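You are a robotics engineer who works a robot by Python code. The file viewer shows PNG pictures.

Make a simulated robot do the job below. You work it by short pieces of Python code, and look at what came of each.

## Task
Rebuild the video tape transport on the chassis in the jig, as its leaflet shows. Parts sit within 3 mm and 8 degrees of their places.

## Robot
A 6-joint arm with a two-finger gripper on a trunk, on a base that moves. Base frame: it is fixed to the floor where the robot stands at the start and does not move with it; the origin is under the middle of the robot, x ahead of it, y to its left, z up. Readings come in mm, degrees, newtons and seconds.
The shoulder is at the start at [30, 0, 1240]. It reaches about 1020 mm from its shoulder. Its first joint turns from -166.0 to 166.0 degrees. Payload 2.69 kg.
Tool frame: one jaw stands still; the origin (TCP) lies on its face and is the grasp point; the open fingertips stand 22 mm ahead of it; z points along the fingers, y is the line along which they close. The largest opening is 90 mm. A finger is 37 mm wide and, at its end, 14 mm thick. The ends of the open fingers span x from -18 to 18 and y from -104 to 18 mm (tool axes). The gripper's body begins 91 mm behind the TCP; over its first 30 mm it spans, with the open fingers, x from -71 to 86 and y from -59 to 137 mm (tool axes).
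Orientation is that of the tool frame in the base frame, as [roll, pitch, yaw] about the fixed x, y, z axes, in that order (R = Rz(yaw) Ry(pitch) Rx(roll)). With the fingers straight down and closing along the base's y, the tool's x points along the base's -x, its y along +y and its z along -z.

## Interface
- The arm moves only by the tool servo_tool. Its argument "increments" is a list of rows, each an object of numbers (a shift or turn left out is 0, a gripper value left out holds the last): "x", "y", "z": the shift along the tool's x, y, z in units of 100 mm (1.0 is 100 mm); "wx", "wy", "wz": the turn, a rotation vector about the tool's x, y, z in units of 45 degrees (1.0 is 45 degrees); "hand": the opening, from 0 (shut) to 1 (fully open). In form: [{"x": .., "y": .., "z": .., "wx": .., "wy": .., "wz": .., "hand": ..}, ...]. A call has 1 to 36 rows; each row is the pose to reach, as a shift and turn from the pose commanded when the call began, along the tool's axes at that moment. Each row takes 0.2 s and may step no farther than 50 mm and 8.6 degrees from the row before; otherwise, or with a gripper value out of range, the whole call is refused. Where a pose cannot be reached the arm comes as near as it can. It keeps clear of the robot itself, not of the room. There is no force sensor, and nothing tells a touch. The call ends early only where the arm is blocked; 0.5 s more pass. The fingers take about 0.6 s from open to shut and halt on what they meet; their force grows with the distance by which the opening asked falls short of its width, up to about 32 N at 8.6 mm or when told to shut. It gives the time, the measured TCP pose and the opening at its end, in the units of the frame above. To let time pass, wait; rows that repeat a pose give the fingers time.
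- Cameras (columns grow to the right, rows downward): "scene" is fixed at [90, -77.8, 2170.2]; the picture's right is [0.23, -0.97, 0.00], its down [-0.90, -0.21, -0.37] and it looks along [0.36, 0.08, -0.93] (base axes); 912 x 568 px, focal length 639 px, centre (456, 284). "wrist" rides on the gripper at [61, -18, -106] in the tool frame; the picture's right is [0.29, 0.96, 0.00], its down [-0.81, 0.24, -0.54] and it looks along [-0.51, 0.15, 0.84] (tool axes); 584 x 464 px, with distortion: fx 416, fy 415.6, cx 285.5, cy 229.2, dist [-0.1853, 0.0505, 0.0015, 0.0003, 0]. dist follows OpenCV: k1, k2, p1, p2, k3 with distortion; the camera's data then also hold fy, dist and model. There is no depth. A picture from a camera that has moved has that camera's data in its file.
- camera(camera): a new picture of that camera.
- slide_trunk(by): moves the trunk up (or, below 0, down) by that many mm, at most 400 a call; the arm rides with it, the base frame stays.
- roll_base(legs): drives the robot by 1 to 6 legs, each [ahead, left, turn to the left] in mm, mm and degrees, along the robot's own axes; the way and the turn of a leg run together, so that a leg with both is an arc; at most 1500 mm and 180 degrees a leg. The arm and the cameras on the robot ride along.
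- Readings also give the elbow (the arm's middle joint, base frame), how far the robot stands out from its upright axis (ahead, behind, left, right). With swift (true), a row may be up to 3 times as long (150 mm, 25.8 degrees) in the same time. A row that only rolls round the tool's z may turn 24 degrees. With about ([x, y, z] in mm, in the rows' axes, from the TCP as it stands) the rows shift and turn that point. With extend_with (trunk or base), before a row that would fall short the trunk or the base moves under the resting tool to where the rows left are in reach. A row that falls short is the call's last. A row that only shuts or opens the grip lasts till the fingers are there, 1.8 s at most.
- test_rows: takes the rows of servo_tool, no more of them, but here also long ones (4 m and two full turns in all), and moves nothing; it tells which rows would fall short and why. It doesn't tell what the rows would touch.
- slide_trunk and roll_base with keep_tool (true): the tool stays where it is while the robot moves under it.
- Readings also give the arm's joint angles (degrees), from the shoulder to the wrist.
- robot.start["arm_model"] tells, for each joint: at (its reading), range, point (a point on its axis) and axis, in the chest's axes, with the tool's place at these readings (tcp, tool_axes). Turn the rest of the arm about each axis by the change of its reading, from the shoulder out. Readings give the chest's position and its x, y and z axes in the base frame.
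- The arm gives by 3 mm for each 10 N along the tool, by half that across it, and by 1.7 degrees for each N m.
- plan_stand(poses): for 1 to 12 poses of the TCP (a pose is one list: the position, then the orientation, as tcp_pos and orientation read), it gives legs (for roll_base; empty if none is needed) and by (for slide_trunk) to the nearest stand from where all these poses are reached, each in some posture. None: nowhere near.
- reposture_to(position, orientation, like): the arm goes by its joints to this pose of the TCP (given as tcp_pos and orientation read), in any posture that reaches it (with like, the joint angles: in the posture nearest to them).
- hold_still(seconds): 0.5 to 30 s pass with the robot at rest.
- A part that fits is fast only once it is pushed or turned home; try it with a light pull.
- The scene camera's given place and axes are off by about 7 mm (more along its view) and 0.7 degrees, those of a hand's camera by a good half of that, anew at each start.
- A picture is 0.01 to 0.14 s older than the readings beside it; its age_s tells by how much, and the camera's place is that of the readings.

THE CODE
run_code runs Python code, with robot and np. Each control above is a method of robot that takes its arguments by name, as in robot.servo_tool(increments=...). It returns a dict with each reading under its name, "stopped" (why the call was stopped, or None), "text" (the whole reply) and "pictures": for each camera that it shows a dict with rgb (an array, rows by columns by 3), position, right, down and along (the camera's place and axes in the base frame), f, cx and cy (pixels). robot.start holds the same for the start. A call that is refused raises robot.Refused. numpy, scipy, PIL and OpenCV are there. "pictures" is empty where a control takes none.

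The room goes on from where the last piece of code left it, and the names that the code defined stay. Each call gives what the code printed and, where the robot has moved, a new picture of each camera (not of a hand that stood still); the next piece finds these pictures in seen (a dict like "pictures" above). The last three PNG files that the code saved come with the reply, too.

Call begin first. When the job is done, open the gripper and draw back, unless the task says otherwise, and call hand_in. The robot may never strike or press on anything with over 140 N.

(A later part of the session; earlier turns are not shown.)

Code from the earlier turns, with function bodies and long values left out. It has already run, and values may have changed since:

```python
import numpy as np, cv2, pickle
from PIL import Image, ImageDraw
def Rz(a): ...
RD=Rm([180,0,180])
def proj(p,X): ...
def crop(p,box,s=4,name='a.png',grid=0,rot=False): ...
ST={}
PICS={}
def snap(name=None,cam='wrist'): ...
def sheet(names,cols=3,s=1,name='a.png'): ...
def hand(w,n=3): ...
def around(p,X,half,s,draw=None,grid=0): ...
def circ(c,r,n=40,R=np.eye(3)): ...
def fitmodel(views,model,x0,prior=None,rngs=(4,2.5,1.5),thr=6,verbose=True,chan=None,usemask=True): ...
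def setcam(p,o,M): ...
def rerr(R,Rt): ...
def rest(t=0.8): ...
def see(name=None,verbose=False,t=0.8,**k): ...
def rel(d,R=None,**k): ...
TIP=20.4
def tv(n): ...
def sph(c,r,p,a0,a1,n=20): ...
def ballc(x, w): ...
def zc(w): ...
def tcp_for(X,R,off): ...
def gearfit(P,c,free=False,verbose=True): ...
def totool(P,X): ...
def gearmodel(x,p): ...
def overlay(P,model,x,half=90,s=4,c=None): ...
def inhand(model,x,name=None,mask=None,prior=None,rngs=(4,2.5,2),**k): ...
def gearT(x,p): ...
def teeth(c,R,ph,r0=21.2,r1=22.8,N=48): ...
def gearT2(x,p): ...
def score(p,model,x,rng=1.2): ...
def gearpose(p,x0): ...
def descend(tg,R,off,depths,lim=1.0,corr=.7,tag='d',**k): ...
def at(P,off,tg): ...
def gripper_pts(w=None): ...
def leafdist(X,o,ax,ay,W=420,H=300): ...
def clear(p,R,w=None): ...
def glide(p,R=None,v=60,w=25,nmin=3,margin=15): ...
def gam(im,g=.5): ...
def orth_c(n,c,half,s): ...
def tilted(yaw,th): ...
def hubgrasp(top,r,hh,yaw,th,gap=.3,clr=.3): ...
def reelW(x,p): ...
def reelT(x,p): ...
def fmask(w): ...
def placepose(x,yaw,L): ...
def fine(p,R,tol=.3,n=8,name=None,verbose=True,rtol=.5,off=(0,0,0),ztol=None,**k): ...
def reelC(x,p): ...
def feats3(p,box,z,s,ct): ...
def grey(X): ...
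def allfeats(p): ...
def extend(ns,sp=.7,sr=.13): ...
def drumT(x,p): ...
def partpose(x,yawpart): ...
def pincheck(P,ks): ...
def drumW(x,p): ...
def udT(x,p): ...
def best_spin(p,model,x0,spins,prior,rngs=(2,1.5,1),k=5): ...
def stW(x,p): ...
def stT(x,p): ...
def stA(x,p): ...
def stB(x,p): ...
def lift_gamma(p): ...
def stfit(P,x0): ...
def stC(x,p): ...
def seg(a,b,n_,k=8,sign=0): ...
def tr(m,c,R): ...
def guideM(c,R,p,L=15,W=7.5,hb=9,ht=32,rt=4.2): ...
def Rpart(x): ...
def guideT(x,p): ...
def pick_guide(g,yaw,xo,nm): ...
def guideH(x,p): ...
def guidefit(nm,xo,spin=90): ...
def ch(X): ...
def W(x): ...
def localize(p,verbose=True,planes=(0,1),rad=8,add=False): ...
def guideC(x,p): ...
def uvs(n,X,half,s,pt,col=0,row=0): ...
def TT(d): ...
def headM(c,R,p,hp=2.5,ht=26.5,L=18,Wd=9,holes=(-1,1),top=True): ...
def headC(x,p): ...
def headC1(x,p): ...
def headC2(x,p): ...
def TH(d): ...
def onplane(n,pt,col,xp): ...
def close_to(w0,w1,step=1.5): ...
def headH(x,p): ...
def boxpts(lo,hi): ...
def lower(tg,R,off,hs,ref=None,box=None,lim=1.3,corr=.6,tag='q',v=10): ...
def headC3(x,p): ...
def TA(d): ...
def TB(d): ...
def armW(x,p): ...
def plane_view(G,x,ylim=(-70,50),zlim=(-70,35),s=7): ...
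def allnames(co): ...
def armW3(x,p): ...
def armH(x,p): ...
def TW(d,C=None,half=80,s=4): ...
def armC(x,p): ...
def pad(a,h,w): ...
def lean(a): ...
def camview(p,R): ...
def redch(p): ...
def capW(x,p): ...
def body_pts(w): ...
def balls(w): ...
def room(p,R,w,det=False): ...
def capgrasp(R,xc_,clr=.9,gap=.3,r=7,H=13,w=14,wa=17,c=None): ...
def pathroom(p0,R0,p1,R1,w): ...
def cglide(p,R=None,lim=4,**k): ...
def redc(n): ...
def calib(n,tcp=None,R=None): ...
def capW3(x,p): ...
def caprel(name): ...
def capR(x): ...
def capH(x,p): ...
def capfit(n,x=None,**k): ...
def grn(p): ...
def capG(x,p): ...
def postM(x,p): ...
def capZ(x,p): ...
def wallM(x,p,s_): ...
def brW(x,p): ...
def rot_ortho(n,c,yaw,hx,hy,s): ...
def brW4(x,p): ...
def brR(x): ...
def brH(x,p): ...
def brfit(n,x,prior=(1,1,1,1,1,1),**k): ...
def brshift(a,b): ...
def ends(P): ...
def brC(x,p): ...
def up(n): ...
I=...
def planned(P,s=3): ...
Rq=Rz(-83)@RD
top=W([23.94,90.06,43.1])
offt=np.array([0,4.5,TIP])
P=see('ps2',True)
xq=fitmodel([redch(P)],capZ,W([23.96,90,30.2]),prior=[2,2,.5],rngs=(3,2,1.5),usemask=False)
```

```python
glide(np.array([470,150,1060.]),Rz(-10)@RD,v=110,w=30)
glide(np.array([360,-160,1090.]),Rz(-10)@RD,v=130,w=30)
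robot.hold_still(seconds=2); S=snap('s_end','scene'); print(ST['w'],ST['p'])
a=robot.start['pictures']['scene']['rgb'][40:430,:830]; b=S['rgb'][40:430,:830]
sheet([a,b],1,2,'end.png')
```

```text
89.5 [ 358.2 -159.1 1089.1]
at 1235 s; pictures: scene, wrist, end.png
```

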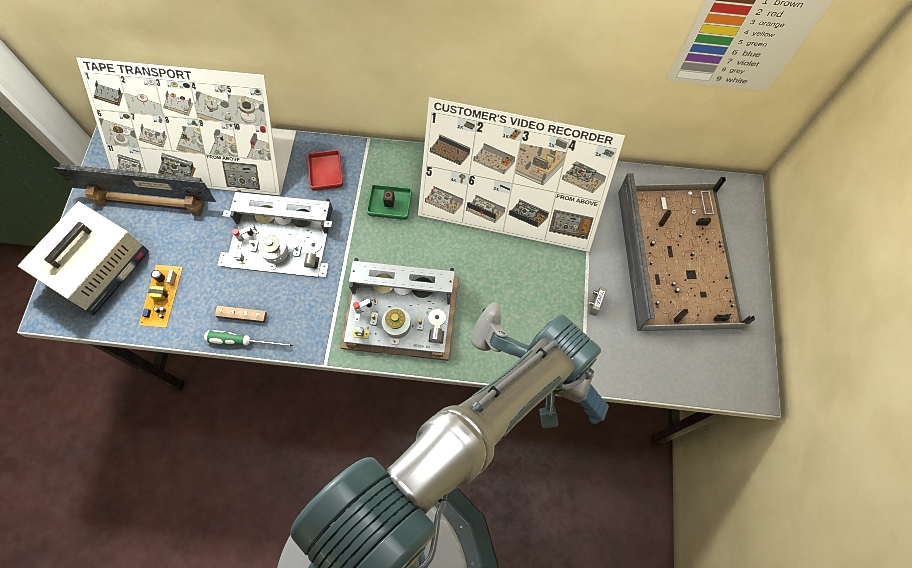

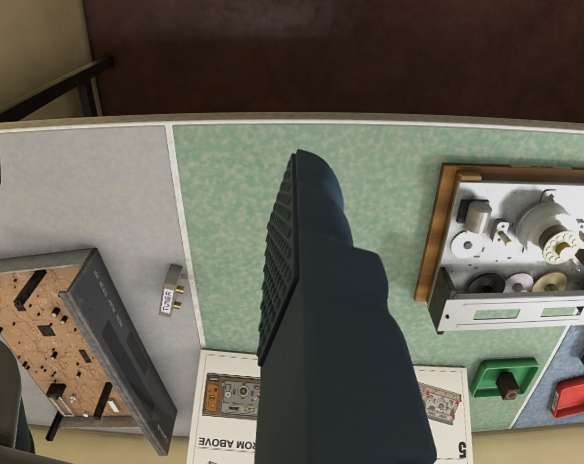

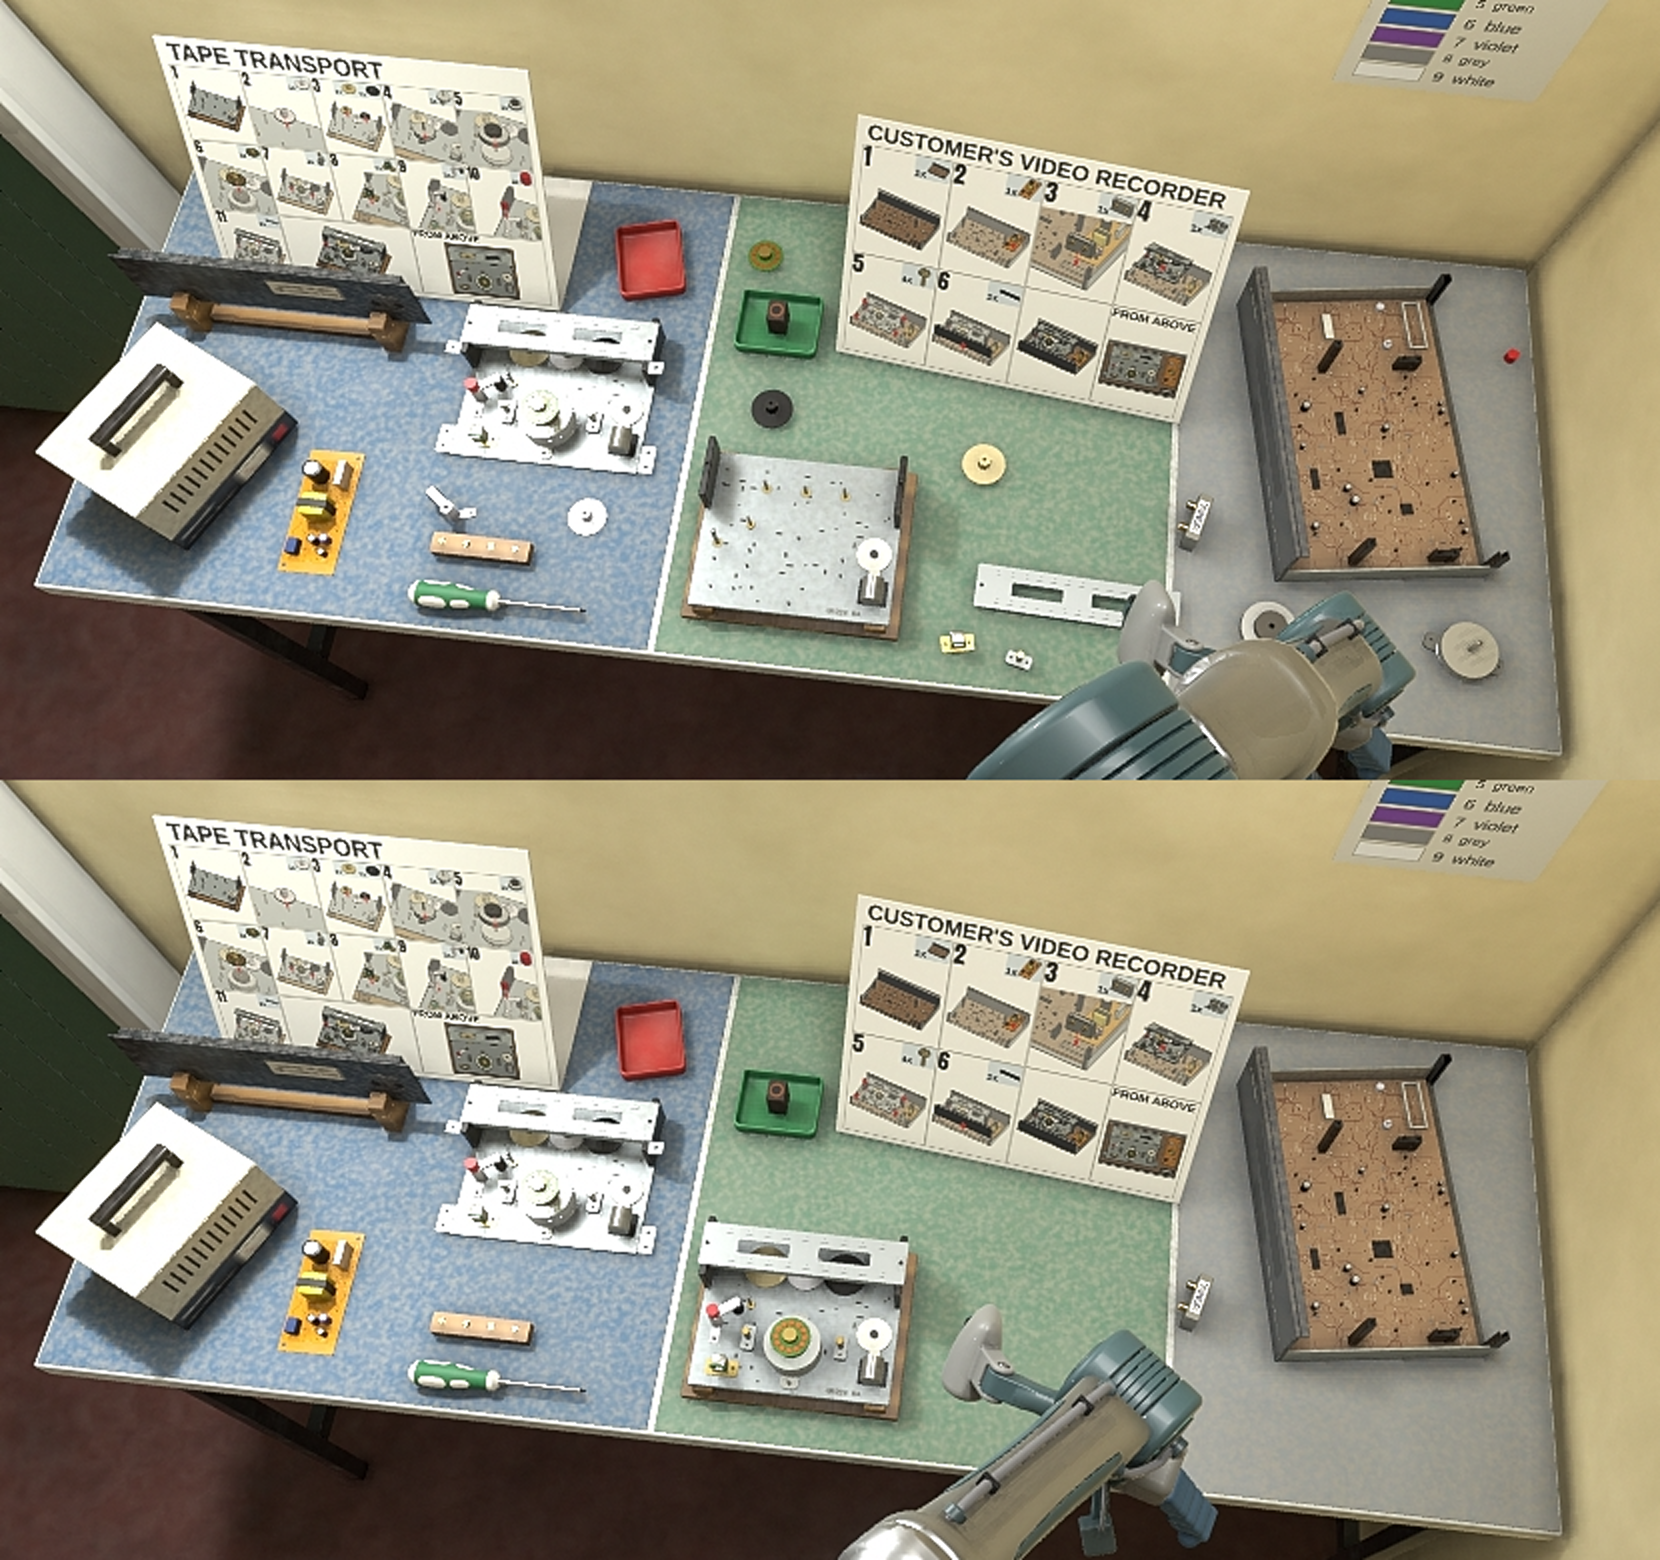

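Request:
hand_in()

```text
Handed in.
```

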